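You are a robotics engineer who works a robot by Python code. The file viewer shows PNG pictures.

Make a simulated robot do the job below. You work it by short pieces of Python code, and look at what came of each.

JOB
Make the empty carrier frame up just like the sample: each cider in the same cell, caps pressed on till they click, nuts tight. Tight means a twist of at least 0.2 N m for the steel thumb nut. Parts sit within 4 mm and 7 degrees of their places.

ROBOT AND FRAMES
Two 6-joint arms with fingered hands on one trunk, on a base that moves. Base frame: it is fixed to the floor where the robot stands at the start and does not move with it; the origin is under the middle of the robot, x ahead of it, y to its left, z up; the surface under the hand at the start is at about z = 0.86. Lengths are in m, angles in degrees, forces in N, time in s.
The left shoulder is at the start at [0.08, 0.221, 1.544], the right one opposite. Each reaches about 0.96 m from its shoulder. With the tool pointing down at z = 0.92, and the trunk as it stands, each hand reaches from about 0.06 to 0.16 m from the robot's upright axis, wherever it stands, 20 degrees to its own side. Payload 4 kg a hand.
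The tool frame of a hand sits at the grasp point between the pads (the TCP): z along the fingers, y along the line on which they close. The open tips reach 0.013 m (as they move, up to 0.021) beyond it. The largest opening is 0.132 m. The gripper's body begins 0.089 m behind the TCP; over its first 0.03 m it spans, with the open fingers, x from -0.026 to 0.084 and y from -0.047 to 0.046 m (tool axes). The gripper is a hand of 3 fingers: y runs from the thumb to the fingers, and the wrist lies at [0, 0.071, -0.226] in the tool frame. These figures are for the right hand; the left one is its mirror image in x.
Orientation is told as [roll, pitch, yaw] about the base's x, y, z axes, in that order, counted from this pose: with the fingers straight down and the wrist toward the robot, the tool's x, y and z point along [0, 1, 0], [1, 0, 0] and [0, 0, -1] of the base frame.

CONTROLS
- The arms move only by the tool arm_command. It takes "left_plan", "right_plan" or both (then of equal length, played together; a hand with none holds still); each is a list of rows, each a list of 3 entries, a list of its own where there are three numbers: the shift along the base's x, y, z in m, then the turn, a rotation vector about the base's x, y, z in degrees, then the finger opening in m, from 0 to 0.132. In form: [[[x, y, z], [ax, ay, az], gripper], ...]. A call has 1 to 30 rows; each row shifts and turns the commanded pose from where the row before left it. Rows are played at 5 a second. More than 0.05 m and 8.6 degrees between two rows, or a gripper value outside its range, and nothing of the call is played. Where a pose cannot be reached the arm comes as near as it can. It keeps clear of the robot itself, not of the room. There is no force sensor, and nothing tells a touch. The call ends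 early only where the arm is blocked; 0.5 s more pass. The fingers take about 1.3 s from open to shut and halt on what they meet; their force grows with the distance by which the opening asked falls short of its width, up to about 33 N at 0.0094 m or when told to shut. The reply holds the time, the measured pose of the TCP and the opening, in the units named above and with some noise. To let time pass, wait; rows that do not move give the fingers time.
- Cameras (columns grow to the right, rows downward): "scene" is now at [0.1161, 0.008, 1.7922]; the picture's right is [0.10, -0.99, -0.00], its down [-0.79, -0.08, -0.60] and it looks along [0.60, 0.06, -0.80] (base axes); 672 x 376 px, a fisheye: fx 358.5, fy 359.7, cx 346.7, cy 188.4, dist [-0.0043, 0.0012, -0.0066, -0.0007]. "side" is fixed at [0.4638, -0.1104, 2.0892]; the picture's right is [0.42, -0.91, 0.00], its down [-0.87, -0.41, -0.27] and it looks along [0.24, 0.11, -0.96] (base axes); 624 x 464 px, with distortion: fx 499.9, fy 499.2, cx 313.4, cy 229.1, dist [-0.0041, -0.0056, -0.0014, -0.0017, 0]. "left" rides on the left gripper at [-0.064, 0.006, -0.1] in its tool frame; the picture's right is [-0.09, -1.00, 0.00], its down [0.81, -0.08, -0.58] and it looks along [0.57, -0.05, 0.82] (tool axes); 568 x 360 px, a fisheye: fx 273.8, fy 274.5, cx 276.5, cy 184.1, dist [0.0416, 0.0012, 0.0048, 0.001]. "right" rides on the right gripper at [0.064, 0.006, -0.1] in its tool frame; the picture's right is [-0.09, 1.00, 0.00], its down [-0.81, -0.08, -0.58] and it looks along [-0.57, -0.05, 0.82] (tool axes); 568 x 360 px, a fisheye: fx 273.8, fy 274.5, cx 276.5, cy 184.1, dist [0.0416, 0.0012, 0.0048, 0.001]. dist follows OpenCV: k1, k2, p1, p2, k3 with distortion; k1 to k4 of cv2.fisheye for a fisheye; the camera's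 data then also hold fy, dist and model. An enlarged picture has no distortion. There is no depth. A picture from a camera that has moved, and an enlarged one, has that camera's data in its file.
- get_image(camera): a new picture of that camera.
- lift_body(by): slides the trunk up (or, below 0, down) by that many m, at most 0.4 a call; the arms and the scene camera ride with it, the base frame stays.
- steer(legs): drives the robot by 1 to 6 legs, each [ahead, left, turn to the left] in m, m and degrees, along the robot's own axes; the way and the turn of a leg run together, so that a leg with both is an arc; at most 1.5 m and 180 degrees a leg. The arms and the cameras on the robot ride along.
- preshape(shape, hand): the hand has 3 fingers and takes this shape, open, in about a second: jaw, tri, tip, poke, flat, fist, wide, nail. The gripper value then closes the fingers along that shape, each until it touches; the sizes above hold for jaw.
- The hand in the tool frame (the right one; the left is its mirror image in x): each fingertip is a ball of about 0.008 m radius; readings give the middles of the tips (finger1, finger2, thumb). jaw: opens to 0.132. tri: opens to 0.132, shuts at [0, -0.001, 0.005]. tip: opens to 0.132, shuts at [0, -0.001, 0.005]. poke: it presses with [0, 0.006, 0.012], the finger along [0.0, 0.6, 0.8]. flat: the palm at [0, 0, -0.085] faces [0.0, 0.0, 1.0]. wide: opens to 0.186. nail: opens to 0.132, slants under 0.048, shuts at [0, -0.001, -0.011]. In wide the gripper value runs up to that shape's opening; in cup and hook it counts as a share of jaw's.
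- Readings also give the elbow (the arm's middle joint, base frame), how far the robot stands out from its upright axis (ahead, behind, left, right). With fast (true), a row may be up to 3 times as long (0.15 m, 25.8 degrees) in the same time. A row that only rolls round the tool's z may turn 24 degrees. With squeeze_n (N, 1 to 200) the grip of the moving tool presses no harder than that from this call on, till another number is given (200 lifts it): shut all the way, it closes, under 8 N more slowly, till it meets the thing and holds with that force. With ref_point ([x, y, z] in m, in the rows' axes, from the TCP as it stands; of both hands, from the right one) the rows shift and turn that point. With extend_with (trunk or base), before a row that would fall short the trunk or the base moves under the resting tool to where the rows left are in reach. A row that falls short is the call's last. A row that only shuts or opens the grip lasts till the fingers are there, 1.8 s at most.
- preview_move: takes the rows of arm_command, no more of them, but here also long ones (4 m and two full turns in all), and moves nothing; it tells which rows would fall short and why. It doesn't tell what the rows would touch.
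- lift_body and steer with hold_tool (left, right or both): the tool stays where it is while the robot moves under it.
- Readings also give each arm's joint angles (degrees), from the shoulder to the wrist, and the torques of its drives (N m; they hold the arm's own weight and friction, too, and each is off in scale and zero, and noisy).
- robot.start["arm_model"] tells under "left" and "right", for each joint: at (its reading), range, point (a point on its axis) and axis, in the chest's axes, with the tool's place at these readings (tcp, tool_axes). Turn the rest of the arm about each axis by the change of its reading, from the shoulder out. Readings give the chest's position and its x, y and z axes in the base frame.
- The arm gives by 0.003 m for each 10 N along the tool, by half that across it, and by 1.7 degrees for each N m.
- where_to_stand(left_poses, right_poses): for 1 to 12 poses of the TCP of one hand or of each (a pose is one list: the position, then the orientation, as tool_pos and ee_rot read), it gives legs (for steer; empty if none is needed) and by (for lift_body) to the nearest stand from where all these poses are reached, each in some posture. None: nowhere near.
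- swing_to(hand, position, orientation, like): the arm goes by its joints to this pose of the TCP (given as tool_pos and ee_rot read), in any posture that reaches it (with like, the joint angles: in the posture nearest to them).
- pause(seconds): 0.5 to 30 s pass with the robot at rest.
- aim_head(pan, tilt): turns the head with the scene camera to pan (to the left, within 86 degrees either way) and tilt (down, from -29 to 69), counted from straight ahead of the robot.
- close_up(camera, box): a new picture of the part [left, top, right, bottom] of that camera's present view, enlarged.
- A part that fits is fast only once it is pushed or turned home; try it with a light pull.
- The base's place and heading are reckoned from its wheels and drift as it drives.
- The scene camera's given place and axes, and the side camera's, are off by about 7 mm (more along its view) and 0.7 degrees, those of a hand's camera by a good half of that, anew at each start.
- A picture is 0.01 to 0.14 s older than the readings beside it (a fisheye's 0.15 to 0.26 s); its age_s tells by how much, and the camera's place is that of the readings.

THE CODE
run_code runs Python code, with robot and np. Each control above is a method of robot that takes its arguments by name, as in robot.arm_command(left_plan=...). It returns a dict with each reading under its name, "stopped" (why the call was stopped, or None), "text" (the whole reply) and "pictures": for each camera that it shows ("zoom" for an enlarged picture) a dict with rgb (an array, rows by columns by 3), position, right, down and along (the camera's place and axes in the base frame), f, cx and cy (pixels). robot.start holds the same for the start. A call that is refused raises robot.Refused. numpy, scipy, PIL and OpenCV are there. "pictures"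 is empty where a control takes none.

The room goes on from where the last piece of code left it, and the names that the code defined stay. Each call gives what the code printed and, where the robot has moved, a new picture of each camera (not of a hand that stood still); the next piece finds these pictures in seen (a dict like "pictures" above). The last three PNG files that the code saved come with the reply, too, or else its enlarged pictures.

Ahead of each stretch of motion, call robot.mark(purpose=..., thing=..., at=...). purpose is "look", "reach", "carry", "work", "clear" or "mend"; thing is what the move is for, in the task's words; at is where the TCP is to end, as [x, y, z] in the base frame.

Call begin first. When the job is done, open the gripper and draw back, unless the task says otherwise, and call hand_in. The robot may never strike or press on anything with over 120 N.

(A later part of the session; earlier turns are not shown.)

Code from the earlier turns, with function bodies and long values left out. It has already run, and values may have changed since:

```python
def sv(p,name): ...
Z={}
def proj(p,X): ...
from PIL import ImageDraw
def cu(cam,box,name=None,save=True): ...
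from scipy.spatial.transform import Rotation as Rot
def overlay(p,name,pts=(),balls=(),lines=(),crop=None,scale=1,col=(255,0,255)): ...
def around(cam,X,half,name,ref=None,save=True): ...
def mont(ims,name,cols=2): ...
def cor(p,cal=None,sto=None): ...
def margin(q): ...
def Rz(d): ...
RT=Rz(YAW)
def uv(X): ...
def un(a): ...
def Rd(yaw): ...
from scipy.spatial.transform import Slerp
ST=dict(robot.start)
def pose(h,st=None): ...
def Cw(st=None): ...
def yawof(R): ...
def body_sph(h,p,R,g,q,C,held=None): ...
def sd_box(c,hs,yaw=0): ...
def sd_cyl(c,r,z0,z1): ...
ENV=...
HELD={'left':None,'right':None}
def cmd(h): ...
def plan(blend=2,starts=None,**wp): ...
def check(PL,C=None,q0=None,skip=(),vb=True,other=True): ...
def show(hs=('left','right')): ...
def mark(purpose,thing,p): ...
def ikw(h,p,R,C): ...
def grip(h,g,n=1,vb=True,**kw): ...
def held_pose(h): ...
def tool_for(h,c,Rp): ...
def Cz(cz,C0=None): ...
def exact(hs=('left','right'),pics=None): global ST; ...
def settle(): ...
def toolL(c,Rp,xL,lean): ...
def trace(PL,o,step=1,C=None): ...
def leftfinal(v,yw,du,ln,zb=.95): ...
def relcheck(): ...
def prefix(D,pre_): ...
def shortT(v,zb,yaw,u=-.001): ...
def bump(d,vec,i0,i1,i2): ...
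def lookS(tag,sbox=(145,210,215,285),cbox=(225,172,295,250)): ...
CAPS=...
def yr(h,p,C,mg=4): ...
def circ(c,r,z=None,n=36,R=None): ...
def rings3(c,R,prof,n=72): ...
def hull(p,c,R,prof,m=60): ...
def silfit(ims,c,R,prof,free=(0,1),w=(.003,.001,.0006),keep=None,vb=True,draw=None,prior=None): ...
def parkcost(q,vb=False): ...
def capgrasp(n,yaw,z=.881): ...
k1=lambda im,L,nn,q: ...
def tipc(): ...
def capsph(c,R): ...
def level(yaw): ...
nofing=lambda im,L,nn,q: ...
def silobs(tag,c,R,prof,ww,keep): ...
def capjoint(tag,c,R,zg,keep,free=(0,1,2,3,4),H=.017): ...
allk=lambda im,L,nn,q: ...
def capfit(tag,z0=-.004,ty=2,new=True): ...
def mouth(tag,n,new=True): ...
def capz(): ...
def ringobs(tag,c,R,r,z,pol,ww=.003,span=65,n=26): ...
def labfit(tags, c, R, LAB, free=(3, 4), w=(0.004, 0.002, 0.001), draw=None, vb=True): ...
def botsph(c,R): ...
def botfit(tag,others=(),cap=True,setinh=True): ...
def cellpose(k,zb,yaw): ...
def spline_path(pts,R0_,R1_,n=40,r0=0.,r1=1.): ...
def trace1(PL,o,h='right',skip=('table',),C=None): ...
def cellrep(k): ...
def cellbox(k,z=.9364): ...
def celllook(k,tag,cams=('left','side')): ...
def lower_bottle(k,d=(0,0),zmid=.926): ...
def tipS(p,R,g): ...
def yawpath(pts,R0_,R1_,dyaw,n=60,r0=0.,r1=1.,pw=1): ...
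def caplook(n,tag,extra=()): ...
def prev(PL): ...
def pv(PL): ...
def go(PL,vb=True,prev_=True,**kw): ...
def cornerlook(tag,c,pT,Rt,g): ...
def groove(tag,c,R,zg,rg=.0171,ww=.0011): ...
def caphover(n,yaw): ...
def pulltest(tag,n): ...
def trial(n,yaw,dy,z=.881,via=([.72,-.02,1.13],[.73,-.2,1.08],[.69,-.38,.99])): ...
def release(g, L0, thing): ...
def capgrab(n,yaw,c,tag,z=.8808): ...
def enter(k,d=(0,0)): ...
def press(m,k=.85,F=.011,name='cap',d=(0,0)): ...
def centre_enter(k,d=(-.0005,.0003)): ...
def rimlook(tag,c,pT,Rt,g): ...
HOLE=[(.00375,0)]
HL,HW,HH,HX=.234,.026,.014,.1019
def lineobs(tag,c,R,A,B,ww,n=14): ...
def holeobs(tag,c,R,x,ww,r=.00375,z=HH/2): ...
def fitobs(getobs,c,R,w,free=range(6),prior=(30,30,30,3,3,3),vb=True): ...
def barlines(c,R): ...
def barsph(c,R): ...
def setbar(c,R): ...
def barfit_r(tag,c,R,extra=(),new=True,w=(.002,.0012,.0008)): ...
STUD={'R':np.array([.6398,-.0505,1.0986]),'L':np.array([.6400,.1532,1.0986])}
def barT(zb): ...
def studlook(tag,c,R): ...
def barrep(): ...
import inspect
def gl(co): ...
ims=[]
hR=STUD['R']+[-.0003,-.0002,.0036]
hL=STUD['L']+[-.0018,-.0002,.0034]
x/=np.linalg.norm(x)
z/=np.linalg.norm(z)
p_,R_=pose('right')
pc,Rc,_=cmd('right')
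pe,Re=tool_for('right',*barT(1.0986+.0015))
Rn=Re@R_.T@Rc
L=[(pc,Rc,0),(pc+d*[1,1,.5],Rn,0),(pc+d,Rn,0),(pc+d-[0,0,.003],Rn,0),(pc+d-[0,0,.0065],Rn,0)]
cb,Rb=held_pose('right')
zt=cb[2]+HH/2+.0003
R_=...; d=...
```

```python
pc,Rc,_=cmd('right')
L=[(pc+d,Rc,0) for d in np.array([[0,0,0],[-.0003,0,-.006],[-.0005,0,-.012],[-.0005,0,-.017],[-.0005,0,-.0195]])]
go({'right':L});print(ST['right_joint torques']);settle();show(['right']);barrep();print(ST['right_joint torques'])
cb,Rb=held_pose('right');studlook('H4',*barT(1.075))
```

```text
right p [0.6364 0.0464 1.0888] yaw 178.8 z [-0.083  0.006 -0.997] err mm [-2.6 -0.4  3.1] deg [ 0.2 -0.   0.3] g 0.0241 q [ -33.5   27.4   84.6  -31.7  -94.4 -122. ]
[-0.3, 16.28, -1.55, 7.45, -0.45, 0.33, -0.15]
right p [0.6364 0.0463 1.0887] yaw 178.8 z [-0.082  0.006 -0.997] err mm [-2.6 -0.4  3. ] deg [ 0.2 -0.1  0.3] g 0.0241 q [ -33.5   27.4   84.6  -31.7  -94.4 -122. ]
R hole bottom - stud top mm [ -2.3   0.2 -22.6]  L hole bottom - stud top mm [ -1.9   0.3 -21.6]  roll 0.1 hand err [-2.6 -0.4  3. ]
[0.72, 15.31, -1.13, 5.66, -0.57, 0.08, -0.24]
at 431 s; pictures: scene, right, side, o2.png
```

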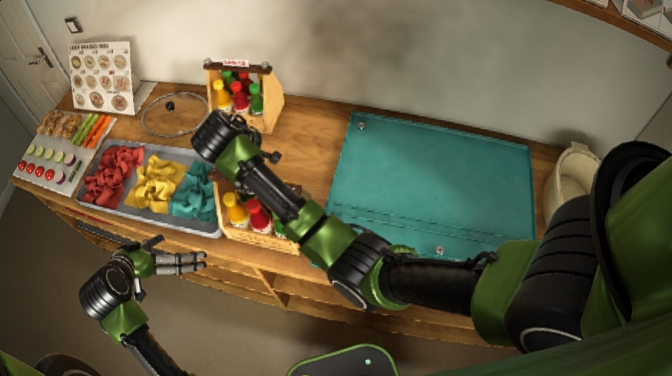

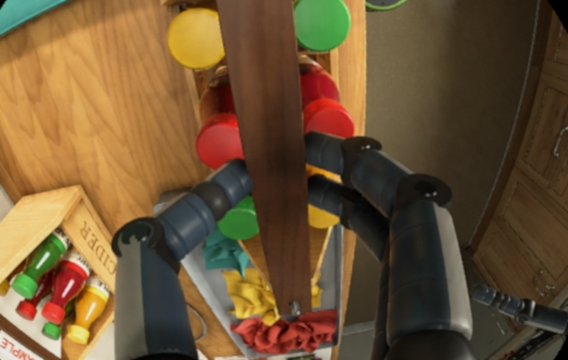

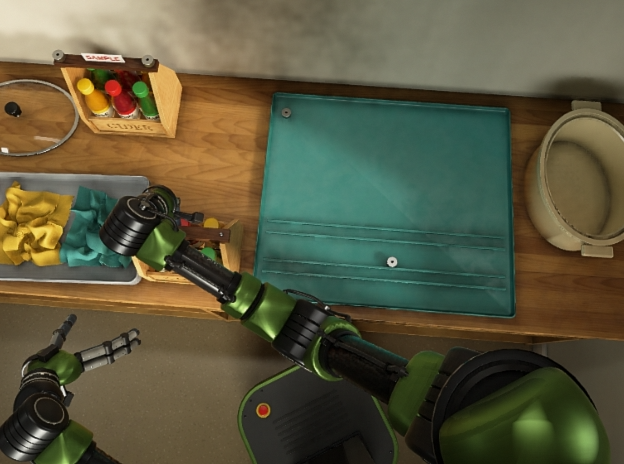

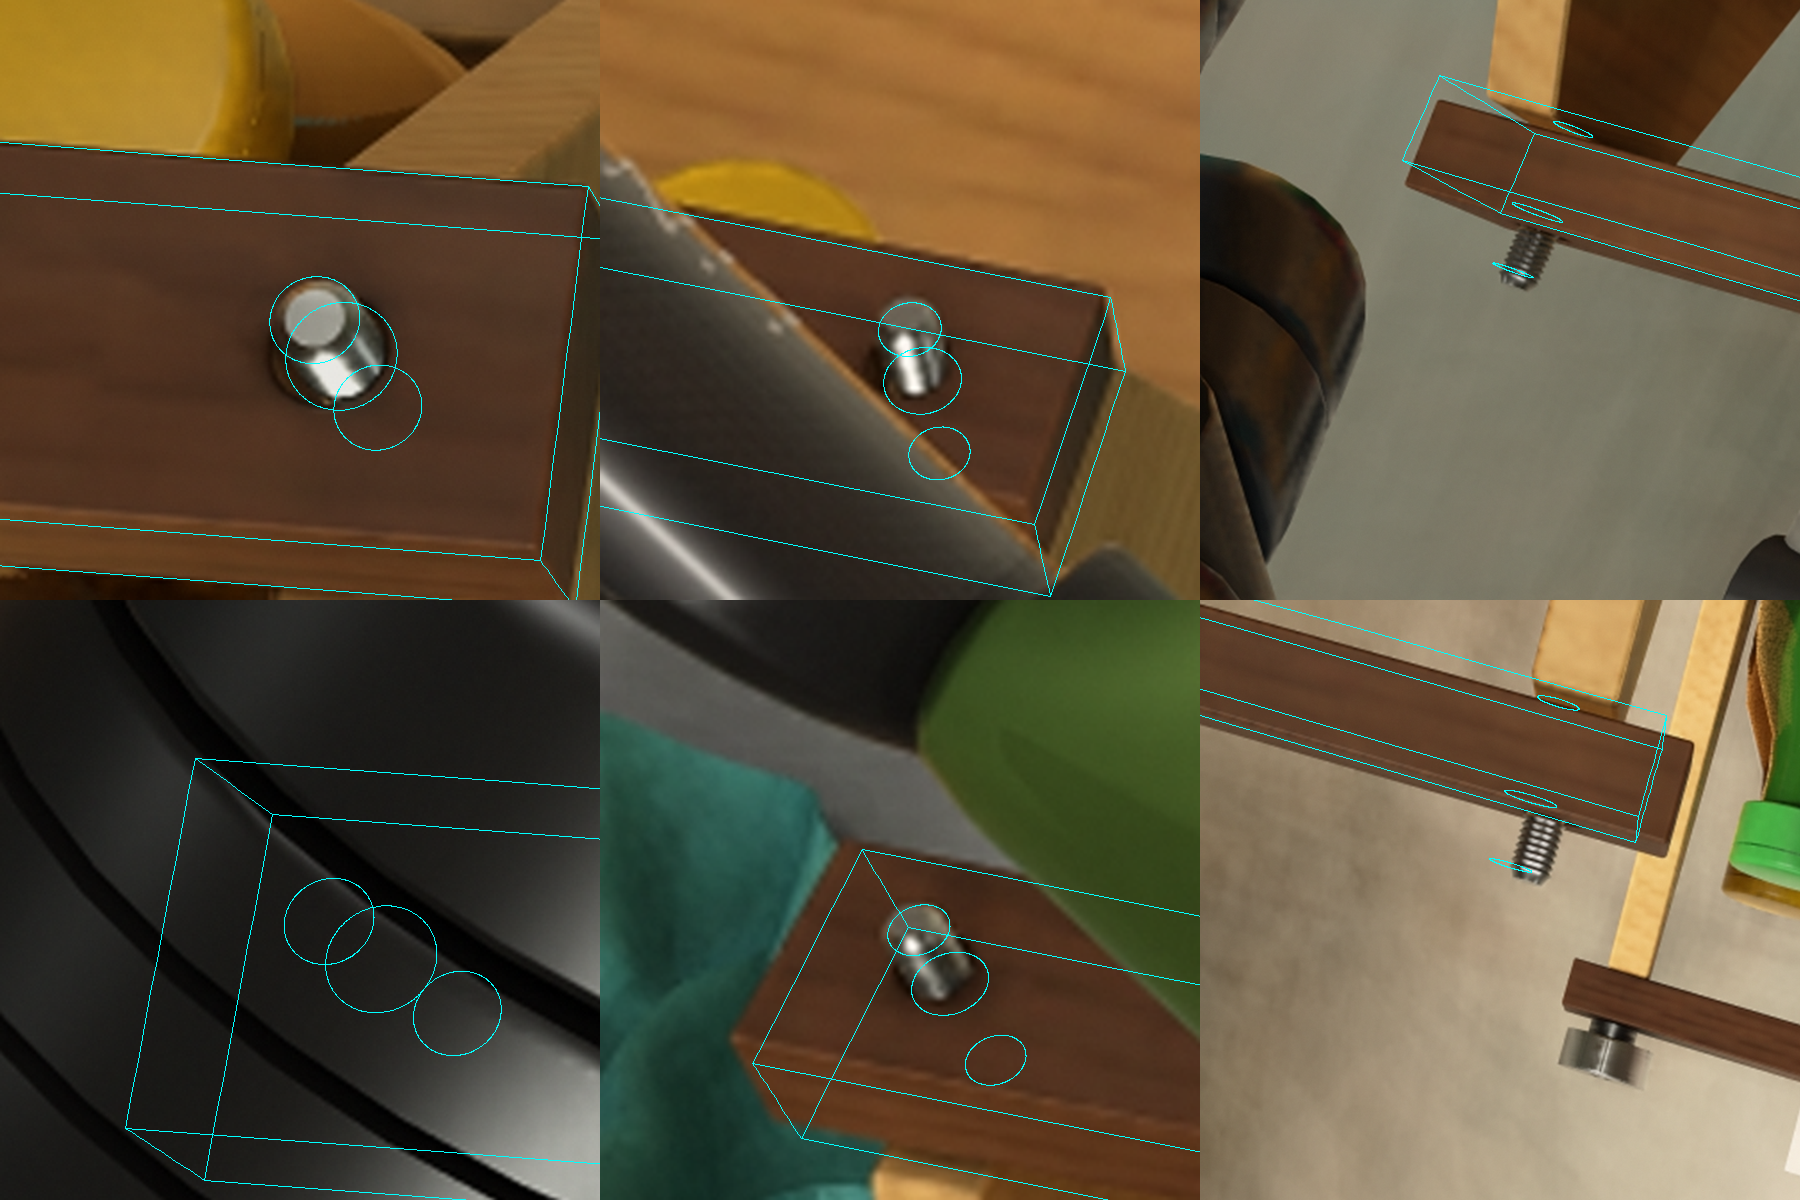

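```python
def yr2(h,p,C,mg=4,st=4):
    out=[]
    for sgn in(-1,1):
        ys=np.arange(0,360,st);Q=[]
        for y in ys:
            s=[q for q in ikw(h,p,Rd(y),C) if q[4]*sgn>0 and margin(q)>mg and q[2]>20];Q.append(s[0] if s else None)
        n=len(ys);cont=[Q[i] is not None and Q[i-1] is not None and np.abs(Q[i]-Q[i-1]).max()<25 for i in range(n)]
        r=[]
        for i in range(n):
            if Q[i] is not None and not cont[i]:
                j=i
                while cont[(j+1)%n] and j-i<n: j+=1
                r.append((int(ys[i]),int(ys[i]+st*(j-i))))
        out.append(r)
    return out
for cz in(1.585,1.542,1.48,1.42,1.36,1.30):
    for k in 'RL':
        p=np.r_[STUD[k][:2],1.106]
        print(cz,k,'right',yr2('right',p,Cz(cz)),'  left',yr2('left',p,Cz(cz)))
```

```text
1.585 R right [[(148, 220), (248, 320)], [(148, 204), (264, 320)]]   left [[(88, 168), (192, 272)], [(88, 152), (212, 272)]]
1.585 L right [[(144, 232), (256, 344)], [(144, 216), (272, 344)]]   left [[(104, 188), (216, 300)], [(104, 172), (232, 300)]]
1.542 R right [[(156, 220), (248, 312)], [(156, 204), (264, 312)]]   left [[(100, 168), (196, 264)], [(100, 152), (212, 264)]]
1.542 L right [[(132, 232), (256, 356)], [(132, 216), (272, 356)]]   left [[(112, 188), (216, 292)], [(112, 172), (232, 292)]]
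1.48 R right [[(168, 216), (248, 296)], [(168, 204), (264, 296)]]   left [[(112, 164), (196, 252)], [(112, 152), (212, 252)]]
1.48 L right [[(140, 232), (256, 344)], [(140, 212), (276, 344)]]   left [[(124, 188), (216, 280)], [(124, 172), (232, 280)]]
1.42 R right [[(188, 216), (252, 280)], [(188, 204), (260, 280)]]   left [[(124, 164), (200, 236)], [(124, 152), (208, 236)]]
1.42 L right [[(156, 228), (260, 332)], [(156, 212), (276, 332)]]   left [[(140, 184), (220, 264)], [(140, 172), (232, 264)]]
1.36 R right [[], []]   left [[(152, 160), (200, 212)], [(152, 152), (208, 212)]]
1.36 L right [[(168, 228), (260, 320)], [(168, 212), (276, 320)]]   left [[(156, 184), (220, 248)], [(156, 172), (232, 248)]]
1.3 R right [[], []]   left [[], []]
1.3 L right [[(176, 228), (260, 312)], [(176, 212), (276, 312)]]   left [[], []]
at 431 s; pictures: none, as the robot has not moved
```

```python
print([k for k in Z if 'N1' in k or 'N2' in k or 'nut' in k.lower()], CAPS)
NUT=[(.013,-.0055),(.013,.0055)]
ims=[];dr=[]
for n_,c_ in(('N1',(.6543,-.4323,.8755)),('N2',(1.0385,-.1358,.8755))):
    c_=np.array(c_)
    for cam in('side','scene'):
        t=cam[:2]+n_+'x';around(cam,RT@c_,14,t,save=False);P=cor(Z[t]);u,v=proj(P,RT@c_)[0];h=P['f']/np.linalg.norm(RT@c_-P['position'])*.028
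        ims.append(overlay(P,None,lines=[circ(c_,.013,z) for z in(.870,.881)]+[circ(c_,.003,.881)]+[np.array([[uu,c_[1]-.04,.8727],[uu,c_[1]+.04,.8727]]) for uu in(.6375,.6425)],crop=(int(u-h),int(v-h),int(u+h),int(v+h)),scale=240/h,col=(255,0,255)))
mont(ims,'o1',4)
```

```text
['rN2'] {'Y1': (0.5722, -0.1887), 'G1': (np.float64(0.7902534147925915), np.float64(-0.1941154312390668)), 'R1': (np.float64(1.0576138433130517), np.float64(-0.23886273323620374)), 'G2': (np.float64(0.5892975660955928), np.float64(-0.4451177073088765)), 'Y2': (np.float64(0.7743554619279301), np.float64(-0.5299173455562779)), 'R2': (np.float64(0.5890142108926824), np.float64(-0.7070179263044801)), 'nut1': (0.6543, -0.4323), 'nut2': (1.0385, -0.1358)}
at 431 s; pictures: o1.png
```

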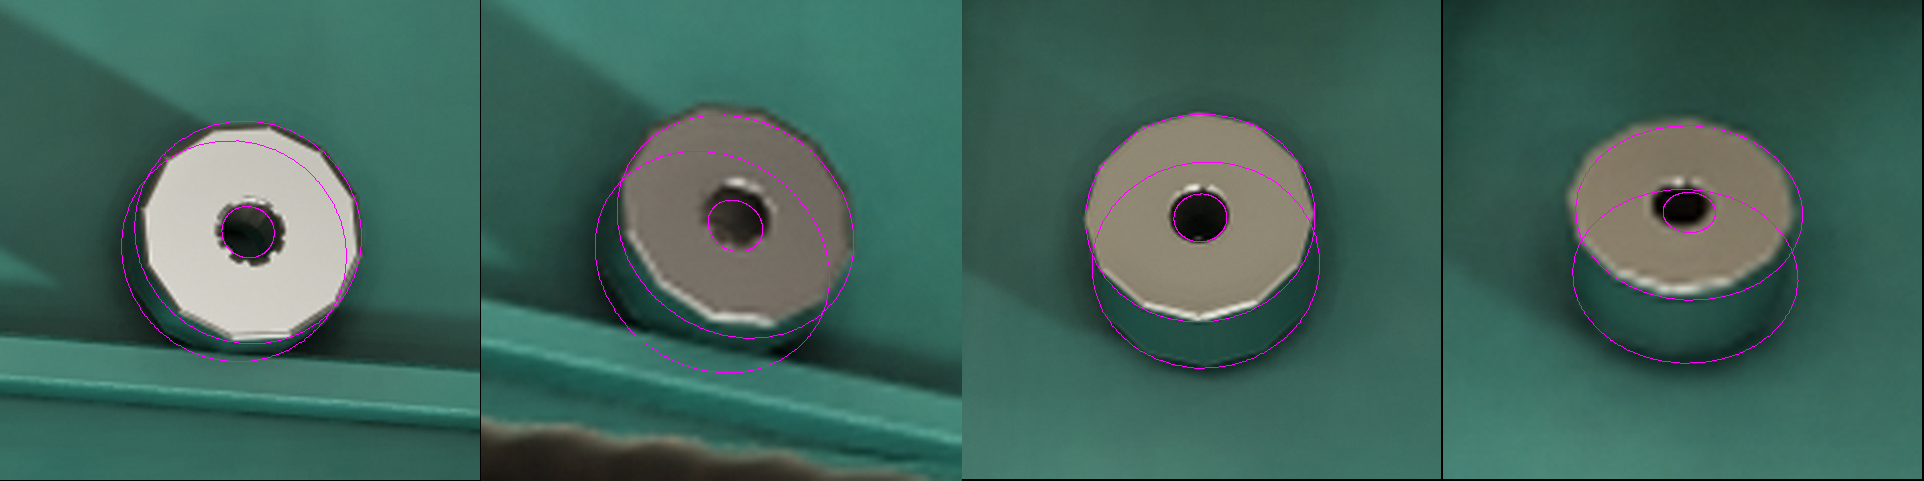

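```python
c_=np.array([.6545,-.4326,.8755]);t='siN1x';P=cor(Z[t]);u,v=proj(P,RT@c_)[0];h=P['f']/np.linalg.norm(RT@c_-P['position'])*.028
I=overlay(P,None,lines=[circ(c_,.013,z) for z in(.881,)]+[circ(c_,.003,.881)]+[np.array([[uu,c_[1]-.04,.8727],[uu,c_[1]+.04,.8727]])@RT.T for uu in(.6365,.6415)],crop=(int(u-h),int(v-h),int(u+h),int(v+h)),scale=400/h,col=(255,0,255));I.save('o1.png')
C=Cw()
for p in([.64,.05,1.14],[.68,-.1,1.14],[.71,-.2,1.1],[.72,-.3,1.04],[.70,-.38,.98],[.67,-.42,.94],[.655,-.432,.91],[.655,-.432,.882]): print(p,yr2('right',np.array(p),C)[0])
print(list(ENV))
```

```text
[0.64, 0.05, 1.14] [(156, 224), (252, 324)]
[0.68, -0.1, 1.14] [(156, 212), (240, 296)]
[0.71, -0.2, 1.1] [(140, 200), (228, 288)]
[0.72, -0.3, 1.04] [(116, 188), (212, 284)]
[0.7, -0.38, 0.98] [(96, 180), (200, 284)]
[0.67, -0.42, 0.94] [(80, 172), (192, 284)]
[0.655, -0.432, 0.91] [(72, 172), (188, 288)]
[0.655, -0.432, 0.882] [(64, 172), (188, 296)]
['table', 'wall', 'shelf', 'bracket', 'wallL', 'wallR', 'sample', 'pot', 'bin', 'slatB', 'divL', 'slatF', 'divSL', 'nut1', 'nut2', 'divSR', 'FL', 'BM', 'BL', 'FR', 'BR', 'FM']
at 431 s; pictures: o1.png
```

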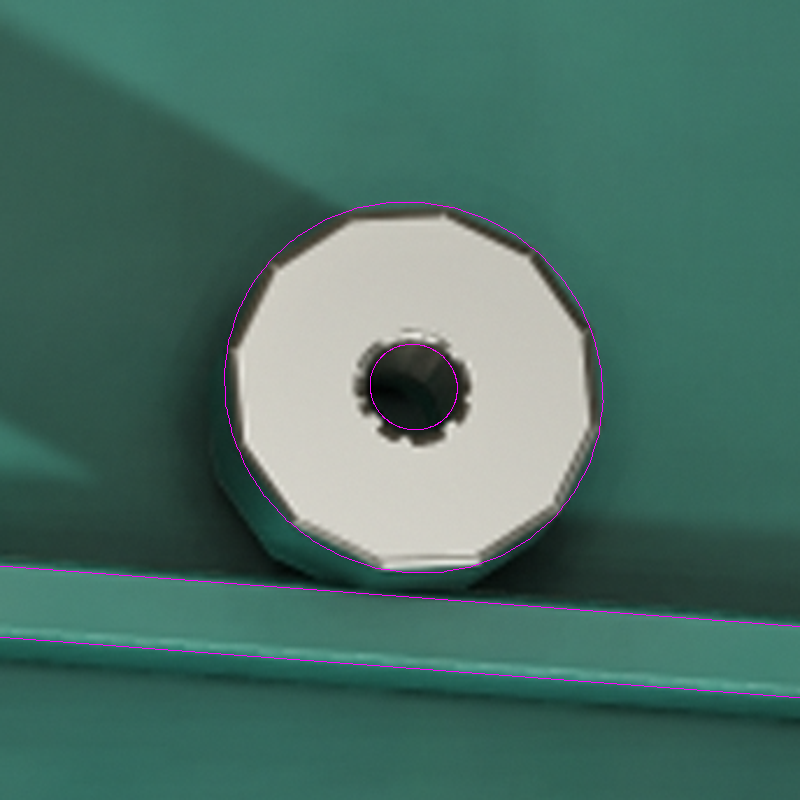

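```python
HELD['right']=None
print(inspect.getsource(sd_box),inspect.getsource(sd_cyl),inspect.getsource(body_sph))
pc,Rc,_=cmd('right')
pH=np.array([.6555,-.4344,.902])
pts=[pc+[0,0,.05],[.665,-.06,1.145],[.715,-.2,1.11],[.72,-.33,1.02],[.675,-.415,.94],pH]
def mkpath(pts,Ra,Rb_,ys,n=80):
    from scipy.interpolate import CubicSpline,PchipInterpolator
    pts=np.array(pts,float);s=np.r_[0,np.cumsum(np.linalg.norm(np.diff(pts,axis=0),axis=1)**.75)];tt=np.linspace(0,s[-1],n+1);P=CubicSpline(s,pts,bc_type='natural')(tt);Y=PchipInterpolator(s,ys)(tt)
    Ta=Rz(-ys[0])@Ra;Tb=Rz(-ys[-1])@Rb_;Ts=Slerp([0,1],Rot.from_matrix([Ta,Tb]))(tt/tt[-1]).as_matrix()
    return [(p,Rz(y)@T) for p,y,T in zip(P[1:],Y[1:],Ts[1:])]
path=mkpath(pts,Rc,Rd(74),[yawof(Rc)%360,174,156,130,94,74])
PL=plan(blend=2,starts={'right':(pc,Rc,.045)},right=[dict(p=pts[0],v=.6),dict(path=path,g=.031)])
o=check(PL,skip=('table','nut1'));print(pv({'right':PL['right']}));trace1(PL,o,skip=('table','nut1'))
```

```text
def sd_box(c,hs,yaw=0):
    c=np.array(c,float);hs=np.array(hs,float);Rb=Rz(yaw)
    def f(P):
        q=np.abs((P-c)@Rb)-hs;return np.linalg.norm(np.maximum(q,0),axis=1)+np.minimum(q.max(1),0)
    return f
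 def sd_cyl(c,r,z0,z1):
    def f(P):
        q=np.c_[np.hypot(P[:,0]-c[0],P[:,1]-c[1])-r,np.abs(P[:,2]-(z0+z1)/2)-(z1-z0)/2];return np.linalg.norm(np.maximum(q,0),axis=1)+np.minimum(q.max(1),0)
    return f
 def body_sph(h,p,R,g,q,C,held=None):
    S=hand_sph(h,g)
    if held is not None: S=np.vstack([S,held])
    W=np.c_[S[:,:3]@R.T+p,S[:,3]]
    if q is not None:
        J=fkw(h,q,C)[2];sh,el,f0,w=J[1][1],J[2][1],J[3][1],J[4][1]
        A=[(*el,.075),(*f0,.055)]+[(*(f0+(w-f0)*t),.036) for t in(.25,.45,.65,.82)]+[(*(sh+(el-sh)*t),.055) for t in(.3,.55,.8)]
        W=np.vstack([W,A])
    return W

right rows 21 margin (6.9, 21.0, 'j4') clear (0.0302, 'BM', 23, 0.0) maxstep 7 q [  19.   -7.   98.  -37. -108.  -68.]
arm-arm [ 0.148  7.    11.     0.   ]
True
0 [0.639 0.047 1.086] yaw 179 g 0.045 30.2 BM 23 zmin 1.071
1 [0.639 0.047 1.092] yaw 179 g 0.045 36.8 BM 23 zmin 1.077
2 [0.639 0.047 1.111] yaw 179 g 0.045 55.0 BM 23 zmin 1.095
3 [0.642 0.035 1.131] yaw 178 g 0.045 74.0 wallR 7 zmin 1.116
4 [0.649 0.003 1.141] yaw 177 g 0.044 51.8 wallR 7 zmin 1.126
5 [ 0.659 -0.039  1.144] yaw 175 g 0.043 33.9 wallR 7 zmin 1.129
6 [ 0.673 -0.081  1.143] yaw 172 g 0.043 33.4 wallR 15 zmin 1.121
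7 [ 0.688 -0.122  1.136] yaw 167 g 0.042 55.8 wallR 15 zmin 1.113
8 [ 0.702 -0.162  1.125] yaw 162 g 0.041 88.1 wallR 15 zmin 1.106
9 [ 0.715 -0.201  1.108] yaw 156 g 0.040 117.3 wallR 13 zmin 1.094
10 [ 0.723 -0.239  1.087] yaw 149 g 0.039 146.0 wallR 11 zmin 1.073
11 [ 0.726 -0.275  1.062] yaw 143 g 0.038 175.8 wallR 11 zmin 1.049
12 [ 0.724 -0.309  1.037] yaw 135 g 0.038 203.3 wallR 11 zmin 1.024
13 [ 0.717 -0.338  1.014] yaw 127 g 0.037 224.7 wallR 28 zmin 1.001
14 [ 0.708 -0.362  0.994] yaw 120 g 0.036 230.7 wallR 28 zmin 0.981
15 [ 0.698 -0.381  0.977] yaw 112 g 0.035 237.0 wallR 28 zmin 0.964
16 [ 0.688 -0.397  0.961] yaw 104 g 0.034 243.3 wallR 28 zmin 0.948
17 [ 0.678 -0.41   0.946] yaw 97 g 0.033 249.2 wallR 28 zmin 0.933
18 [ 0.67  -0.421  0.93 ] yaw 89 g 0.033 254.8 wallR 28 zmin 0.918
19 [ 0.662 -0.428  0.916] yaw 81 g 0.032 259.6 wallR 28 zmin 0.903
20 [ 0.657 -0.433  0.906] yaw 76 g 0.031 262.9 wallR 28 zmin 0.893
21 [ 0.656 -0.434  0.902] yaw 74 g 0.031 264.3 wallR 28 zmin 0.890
at 431 s; pictures: scene, side
```

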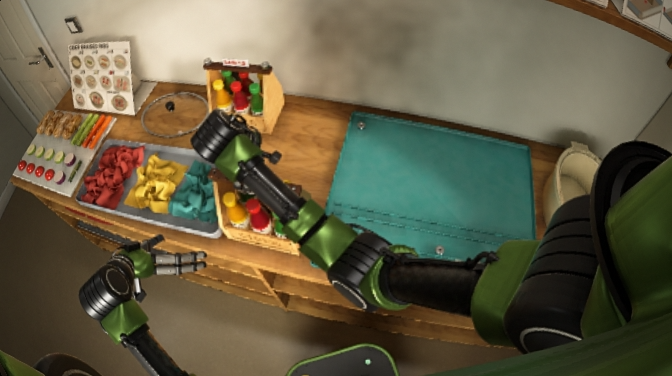

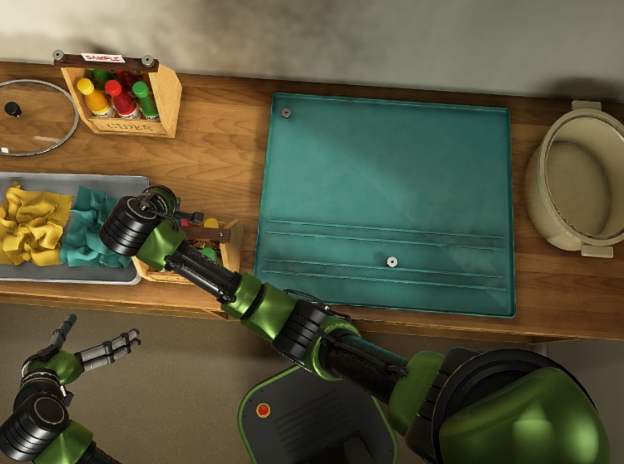

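```python
ENV['handle']=sd_box([.6399,.0513,1.082],[.013,.117,.007])
L=PL['right'];release(.045,L[:4],'handle');mark('reach','steel thumb nut',[.6555,-.4344,.882]);go({'right':L[3:]});settle();show(['right'])
print(ST['right_fingertips'])
```

```text
right p [ 0.6542 -0.4332  0.9016] yaw 74.3 z [-0.004  0.001 -1.   ] err mm [-1.3  1.2 -0.4] deg [0.1 0.2 0.3] g 0.0313 q [  18.1   -7.4   97.7  -36.3 -108.1  -67.8]
right p [ 0.6543 -0.4331  0.9016] yaw 74.3 z [-0.004  0.001 -1.   ] err mm [-1.2  1.3 -0.4] deg [0.1 0.2 0.3] g 0.0313 q [  18.1   -7.4   97.7  -36.3 -108.1  -67.8]
[[0.0124, 0.024, 0.0049], [-0.0115, 0.0232, 0.0056], [-0.0003, -0.0248, 0.0037]]
at 438 s; pictures: scene, right, side
```

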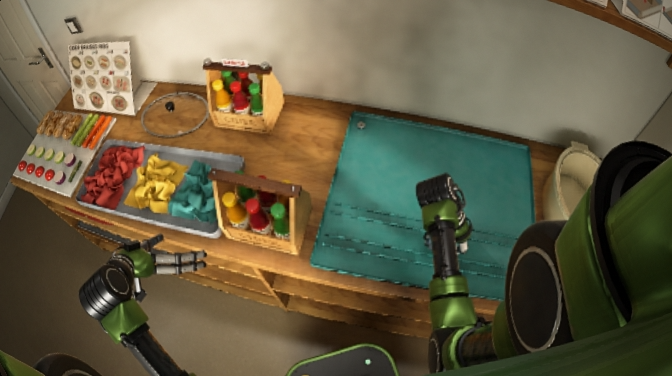

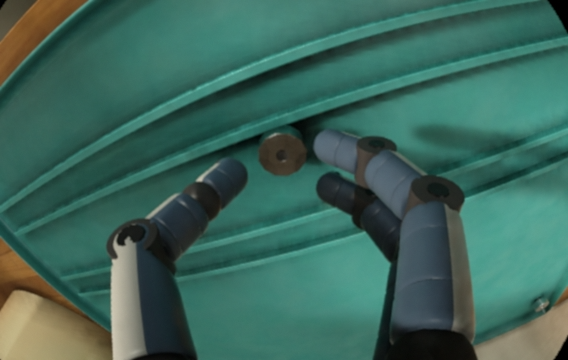

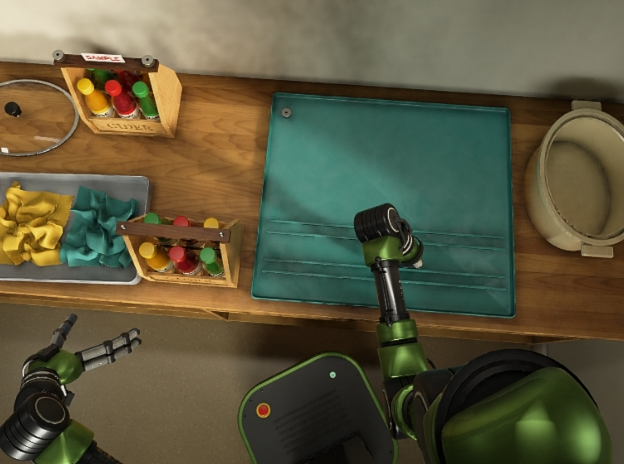

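```python
cu('right',[235,105,335,205],'rN1a',False)
P=cor(Z['rN1a']);c_=np.array([.6545,-.4326,.8755])
p_,R_=pose('right')
T=[RT@(p_+R_@np.array(t)) for t in ST['right_fingertips']]
overlay(P,'o1',lines=[circ(c_,.013,z) for z in(.881,.870)]+[circ(c_,.003,.881)]+[np.array([[uu,c_[1]-.04,.8727],[uu,c_[1]+.04,.8727]])@RT.T for uu in(.6365,.6415)],balls=[(t,.008) for t in T],scale=1.6,col=(255,0,255))
print(P['rgb'].shape)
# the finished state of the frame and the studs, now that the arm is out of the way
ims=[]
for k,s in STUD.items():
    for cam,hf in(('side',8),('scene',8)):
        t=cam[:2]+'S2'+k;around(cam,RT@(s),hf,t,save=False);P=cor(Z[t]);u,v=proj(P,RT@(s+[0,0,-.004]))[0];h=P['f']/np.linalg.norm(RT@s-P['position'])*.016
        ims.append(overlay(P,None,lines=[circ(s,.002,s[2]),circ(s,.003,1.089)],crop=(int(u-h),int(v-h),int(u+h),int(v+h)),scale=240/h,col=(0,255,255)))
mont(ims,'o2',4)
```

```text
(568, 568, 3)
at 438 s; pictures: o1.png, o2.png
```

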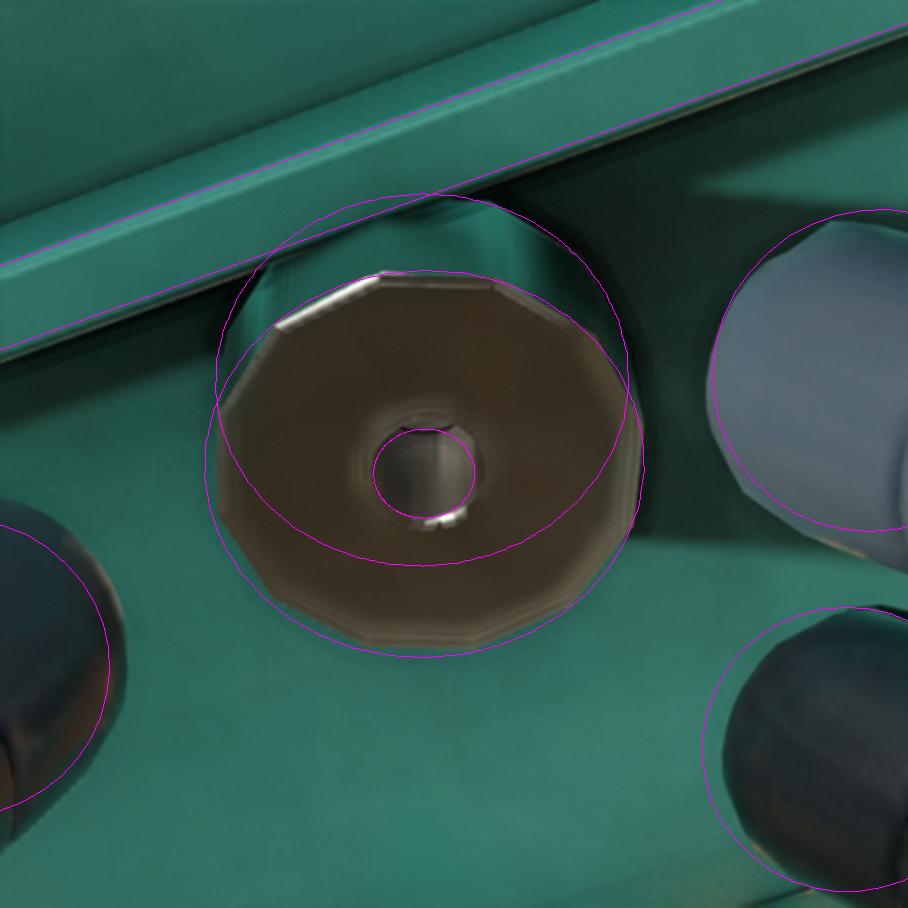

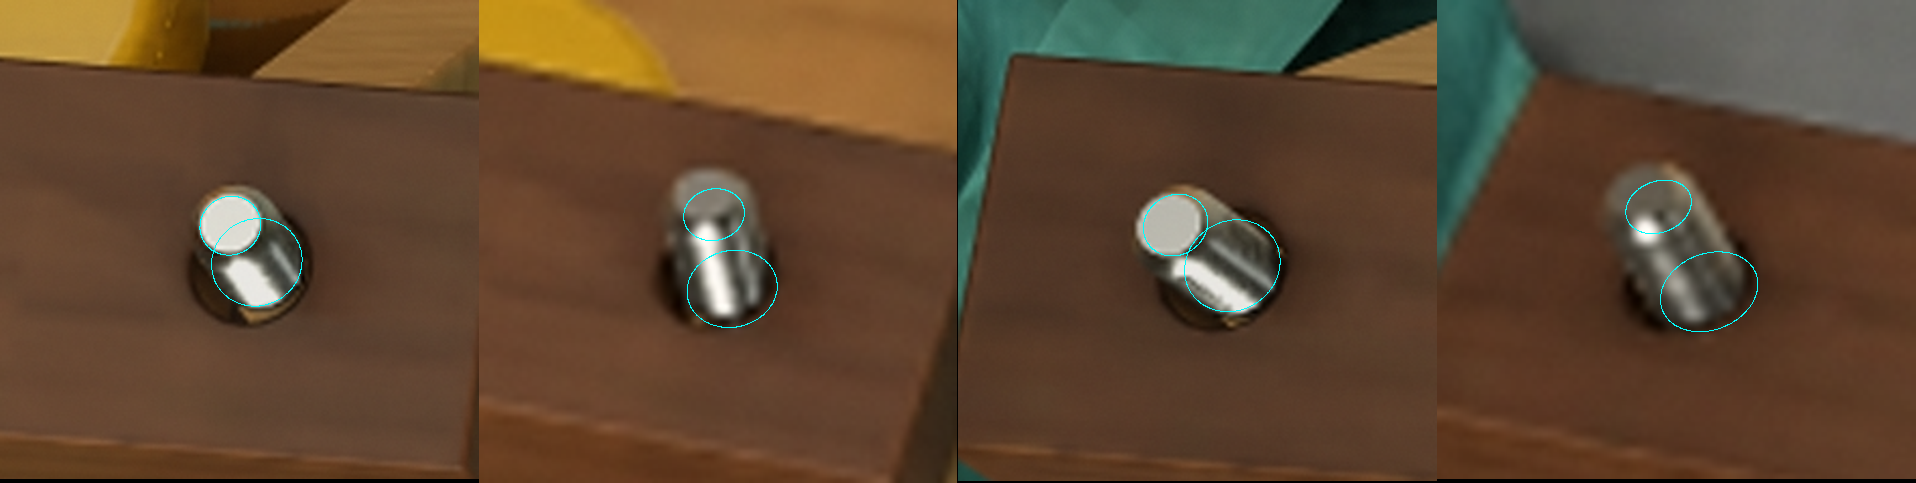

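```python
pc,Rc,g=cmd('right')
go(plan(blend=1,right=[dict(p=np.array([pc[0]+.0011,pc[1]-.0008,.8823]),v=.25)]));print(ST['right_fingertips'])
grip('right',0,squeeze_n=20)
cu('right',[225,125,345,245],'rN1b',False);sv(Z['rN1b'],'o1.png');print(tipc())
```

```text
right p [ 0.6542 -0.4347  0.8866] yaw 74.2 z [ 0.001 -0.004 -1.   ] err mm [-2.4  0.5  4.3] deg [-0.2 -0.   0.2] g 0.032 q [  18.1   -7.    94.3  -36.1 -105.7  -65.8]
[[0.0124, 0.024, 0.0049], [-0.0115, 0.0232, 0.0056], [0.0, -0.0239, 0.0033]]
right p [ 0.6562 -0.433   0.883 ] yaw 74.2 z [ 0.003  0.003 -1.   ] err mm [-0.4  2.2  0.7] deg [ 0.2 -0.2  0.2] g 0.0187 q [  18.3   -7.1   94.1  -35.8 -105.1  -65.7]
  tips [[0.012, 0.0161, 0.005], [-0.0116, 0.0167, 0.0047], [0.0, -0.0168, 0.0028]]
(array([-0.0002,  0.0019]), np.float64(0.018700722161762925), np.float64(0.012711864406779658))
at 441 s; pictures: scene, right, side, o1.png
```

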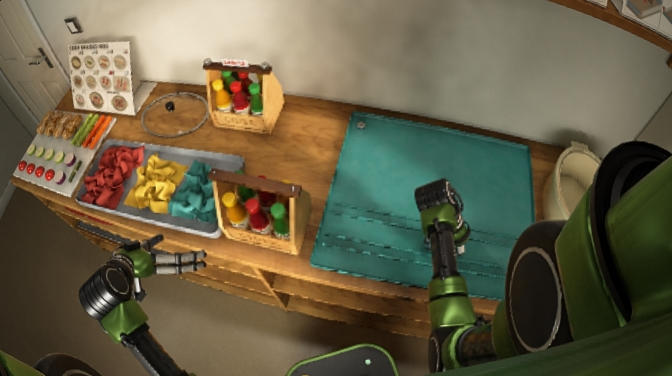

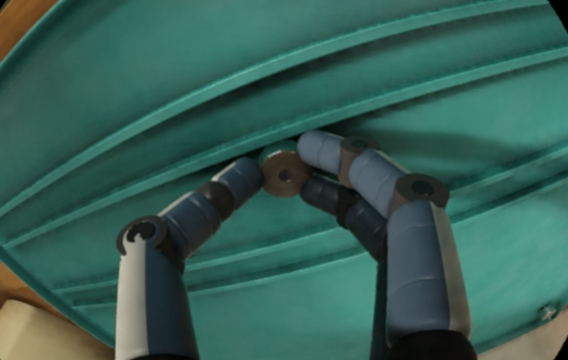

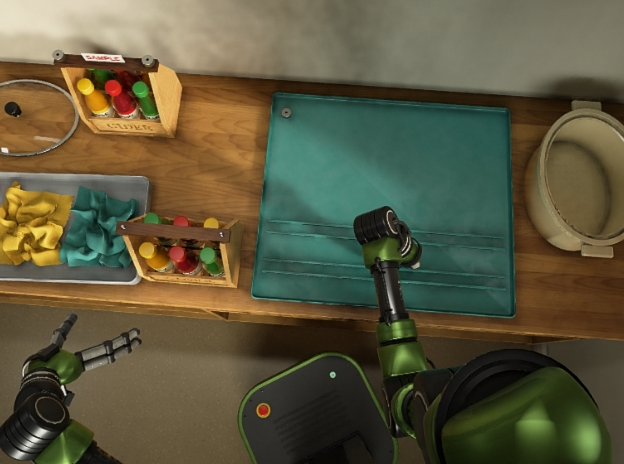

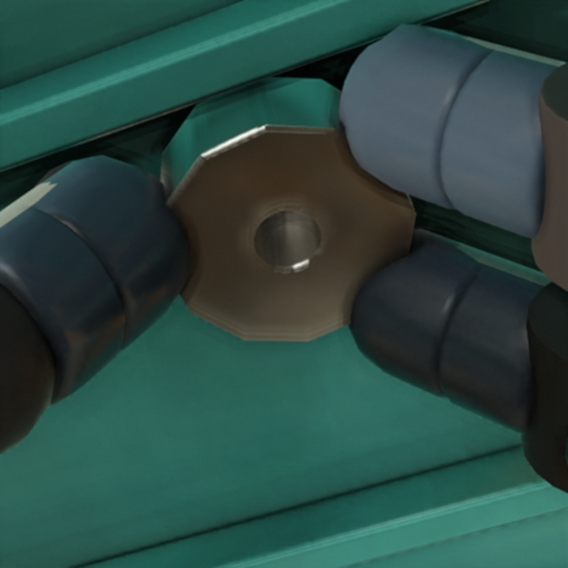

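```python
NR=.013
def nutv(z,r=NR): a=np.radians(15+30*np.arange(13));return np.c_[r*np.cos(a),r*np.sin(a),np.full(13,z)]
def nutlines(c,R,full=False):
    W=lambda L:(L@R.T+c)@RT.T
    o=[W(nutv(.0055,NR-.0005)),W(nutv(-.0055+.0005)),circ(c+R[:,2]*.0055,.0033,R=R)]
    if full: o+=[circ(c+R[:,2]*z,.0065,R=R) for z in(-.0105,)]
    return o
P=cor(Z['rN1a']);cn=np.array([.6545,-.4325,.8755]);Rn=Rz(5.8)
I1=overlay(P,None,lines=nutlines(cn,Rn),scale=1.6,col=(255,0,255))
P=cor(Z['rN1b']);p_,R_=pose('right');cn2=np.r_[(p_+R_@[-.0002,.0019,0])[:2],.8755];print(cn2)
I2=overlay(P,None,lines=nutlines(cn2,Rn),scale=1.6,col=(255,0,255));mont([I1,I2],'o1')
```

```text
[ 0.6569 -0.4312  0.8755]
at 441 s; pictures: o1.png
```

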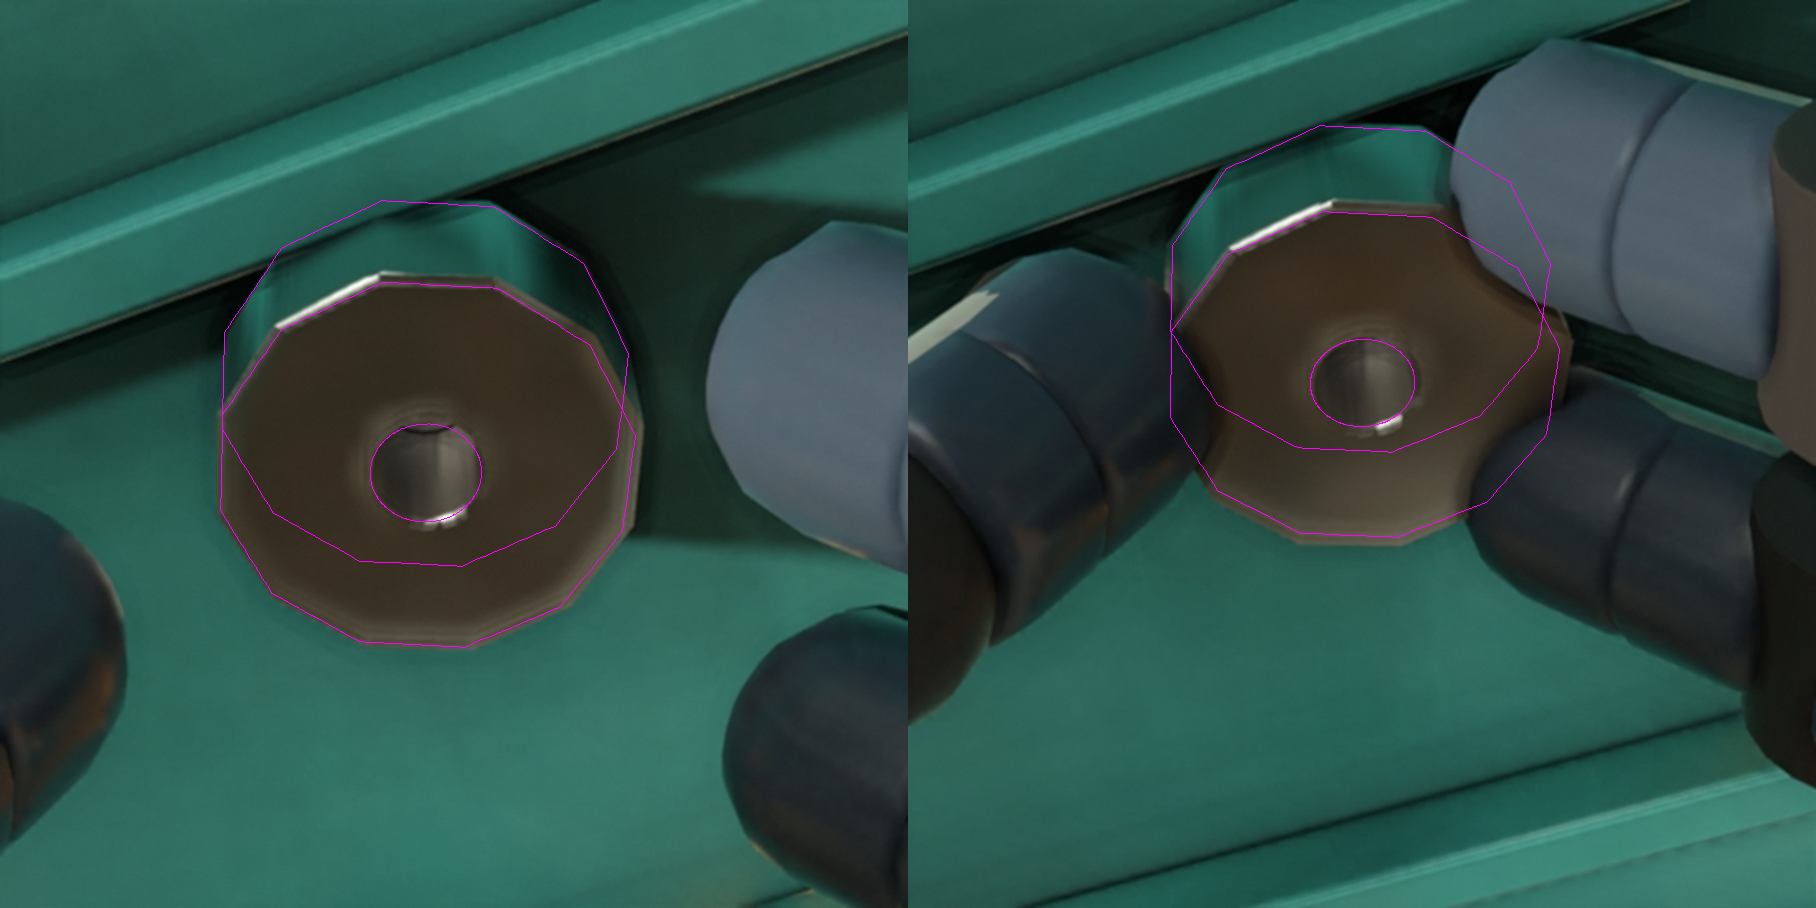

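```python
mark('carry','steel thumb nut',np.r_[STUD['R'][:2],1.108])
ENV.pop('nut1',None)
pc,Rc,g=cmd('right')
go({'right':[(pc,Rc,0),(pc+[.0005,0,.008],Rc,0),(pc+[.002,.001,.018],Rz(1)@Rc,0),(pc+[.005,.004,.028],Rz(5)@Rc,0)]});print(ST['right_fingertips'],tipc())
cu('right',[235,125,335,225],'rN1c',False)
def nutobs(tag,c,R,ww,edges=None):
    # visible edges of the head: those not hidden by the finger tips
    P=cor(Z[tag]);p_,R_=pose('right');T=[p_+R_@np.array(t) for t in ST['right_fingertips']];o_=uv(P['position'])
    def hidden(X):
        d=un(X-o_)
        for t,back in zip(T,(1,1,-1)):
            for s in np.linspace(0,1,5):
                q=t+R_@np.array([0,back*.012,-.017])*s
                if np.linalg.norm(np.cross(q-o_,d))<.0098: return True
        return False
    ob=[];V=nutv(0)
    for i in range(12):
        n_=R@un((V[i]+V[i+1])/2);face=n_@un(o_-c)
        zs=[-.005] if face>.15 else ([.005] if face<-.05 else [])
        for z in zs:
            for L_,T_,N_ in lineobs(tag,c,R,V[i]*.85+V[i+1]*.15+[0,0,z],V[i]*.15+V[i+1]*.85+[0,0,z],ww,5):
                if not hidden(c+R@L_): ob.append((L_,T_,N_))
        if face>.15:
            a,b=V[i]*(NR-.0003)/NR,V[i+1]*(NR-.0003)/NR
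            for L_,T_,N_ in lineobs(tag,c,R,a*.85+b*.15+[0,0,.0052],a*.15+b*.85+[0,0,.0052],ww,5):
                if not hidden(c+R@L_): ob.append((L_,T_,N_))
    return ob
def nutfit(tag,c,R,w=(.001,.0006,.0005),free=range(6),prior=(100,100,100,2,2,2),name='o1'):
    c,R,ob=fitobs(lambda c,R,ww:{tag:nutobs(tag,c,R,ww)},c,R,w,free=free,prior=prior)
    I=overlay(cor(Z[tag]),None,lines=nutlines(c,R),scale=1.6,col=(255,0,255));d=ImageDraw.Draw(I)
    for a,b in(ob[tag][1]+.5)*1.6-.5: d.ellipse([a-2,b-2,a+2,b+2],fill=(255,255,0))
    I.save(name+'.png');p_,R_=pose('right')
    print('nut c',c.round(4),'axis',R[:,2].round(3),'in tool',(R_.T@(c-p_)).round(4),'axis in tool',(R_.T@R[:,2]).round(3));return c,R
Pb=cor(Z['rN1b'])
p_,R_=pose('right');cn3=p_+R_@[-.0002,.0019,.0065];Rn3=Rz(5.8+yawof(R_)-74.2)
cn3,Rn3=nutfit('rN1c',cn3,Rn3)
```

```text
right p [ 0.6582 -0.4313  0.9116] yaw 79.1 z [ 0.001  0.002 -1.   ] err mm [-3.4 -0.1  1.3] deg [ 0.1 -0.   0.1] g 0.0179 q [  17.3   -7.7   99.4  -37.6 -106.6  -71.8]
[[0.012, 0.0161, 0.005], [-0.0117, 0.0144, 0.0052], [0.0, -0.0168, 0.0028]] (array([0.0011, 0.0014]), np.float64(0.018257700099665472), np.float64(-0.00843881856540083))
{'rN1c': 39} med 0.04
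nut c [ 0.6576 -0.4298  0.9058] axis [-0.031  0.021  0.999] in tool [0.0008 0.0013 0.0058] axis in tool [ 0.034  0.017 -0.999]
at 442 s; pictures: scene, right, side, o1.png
```

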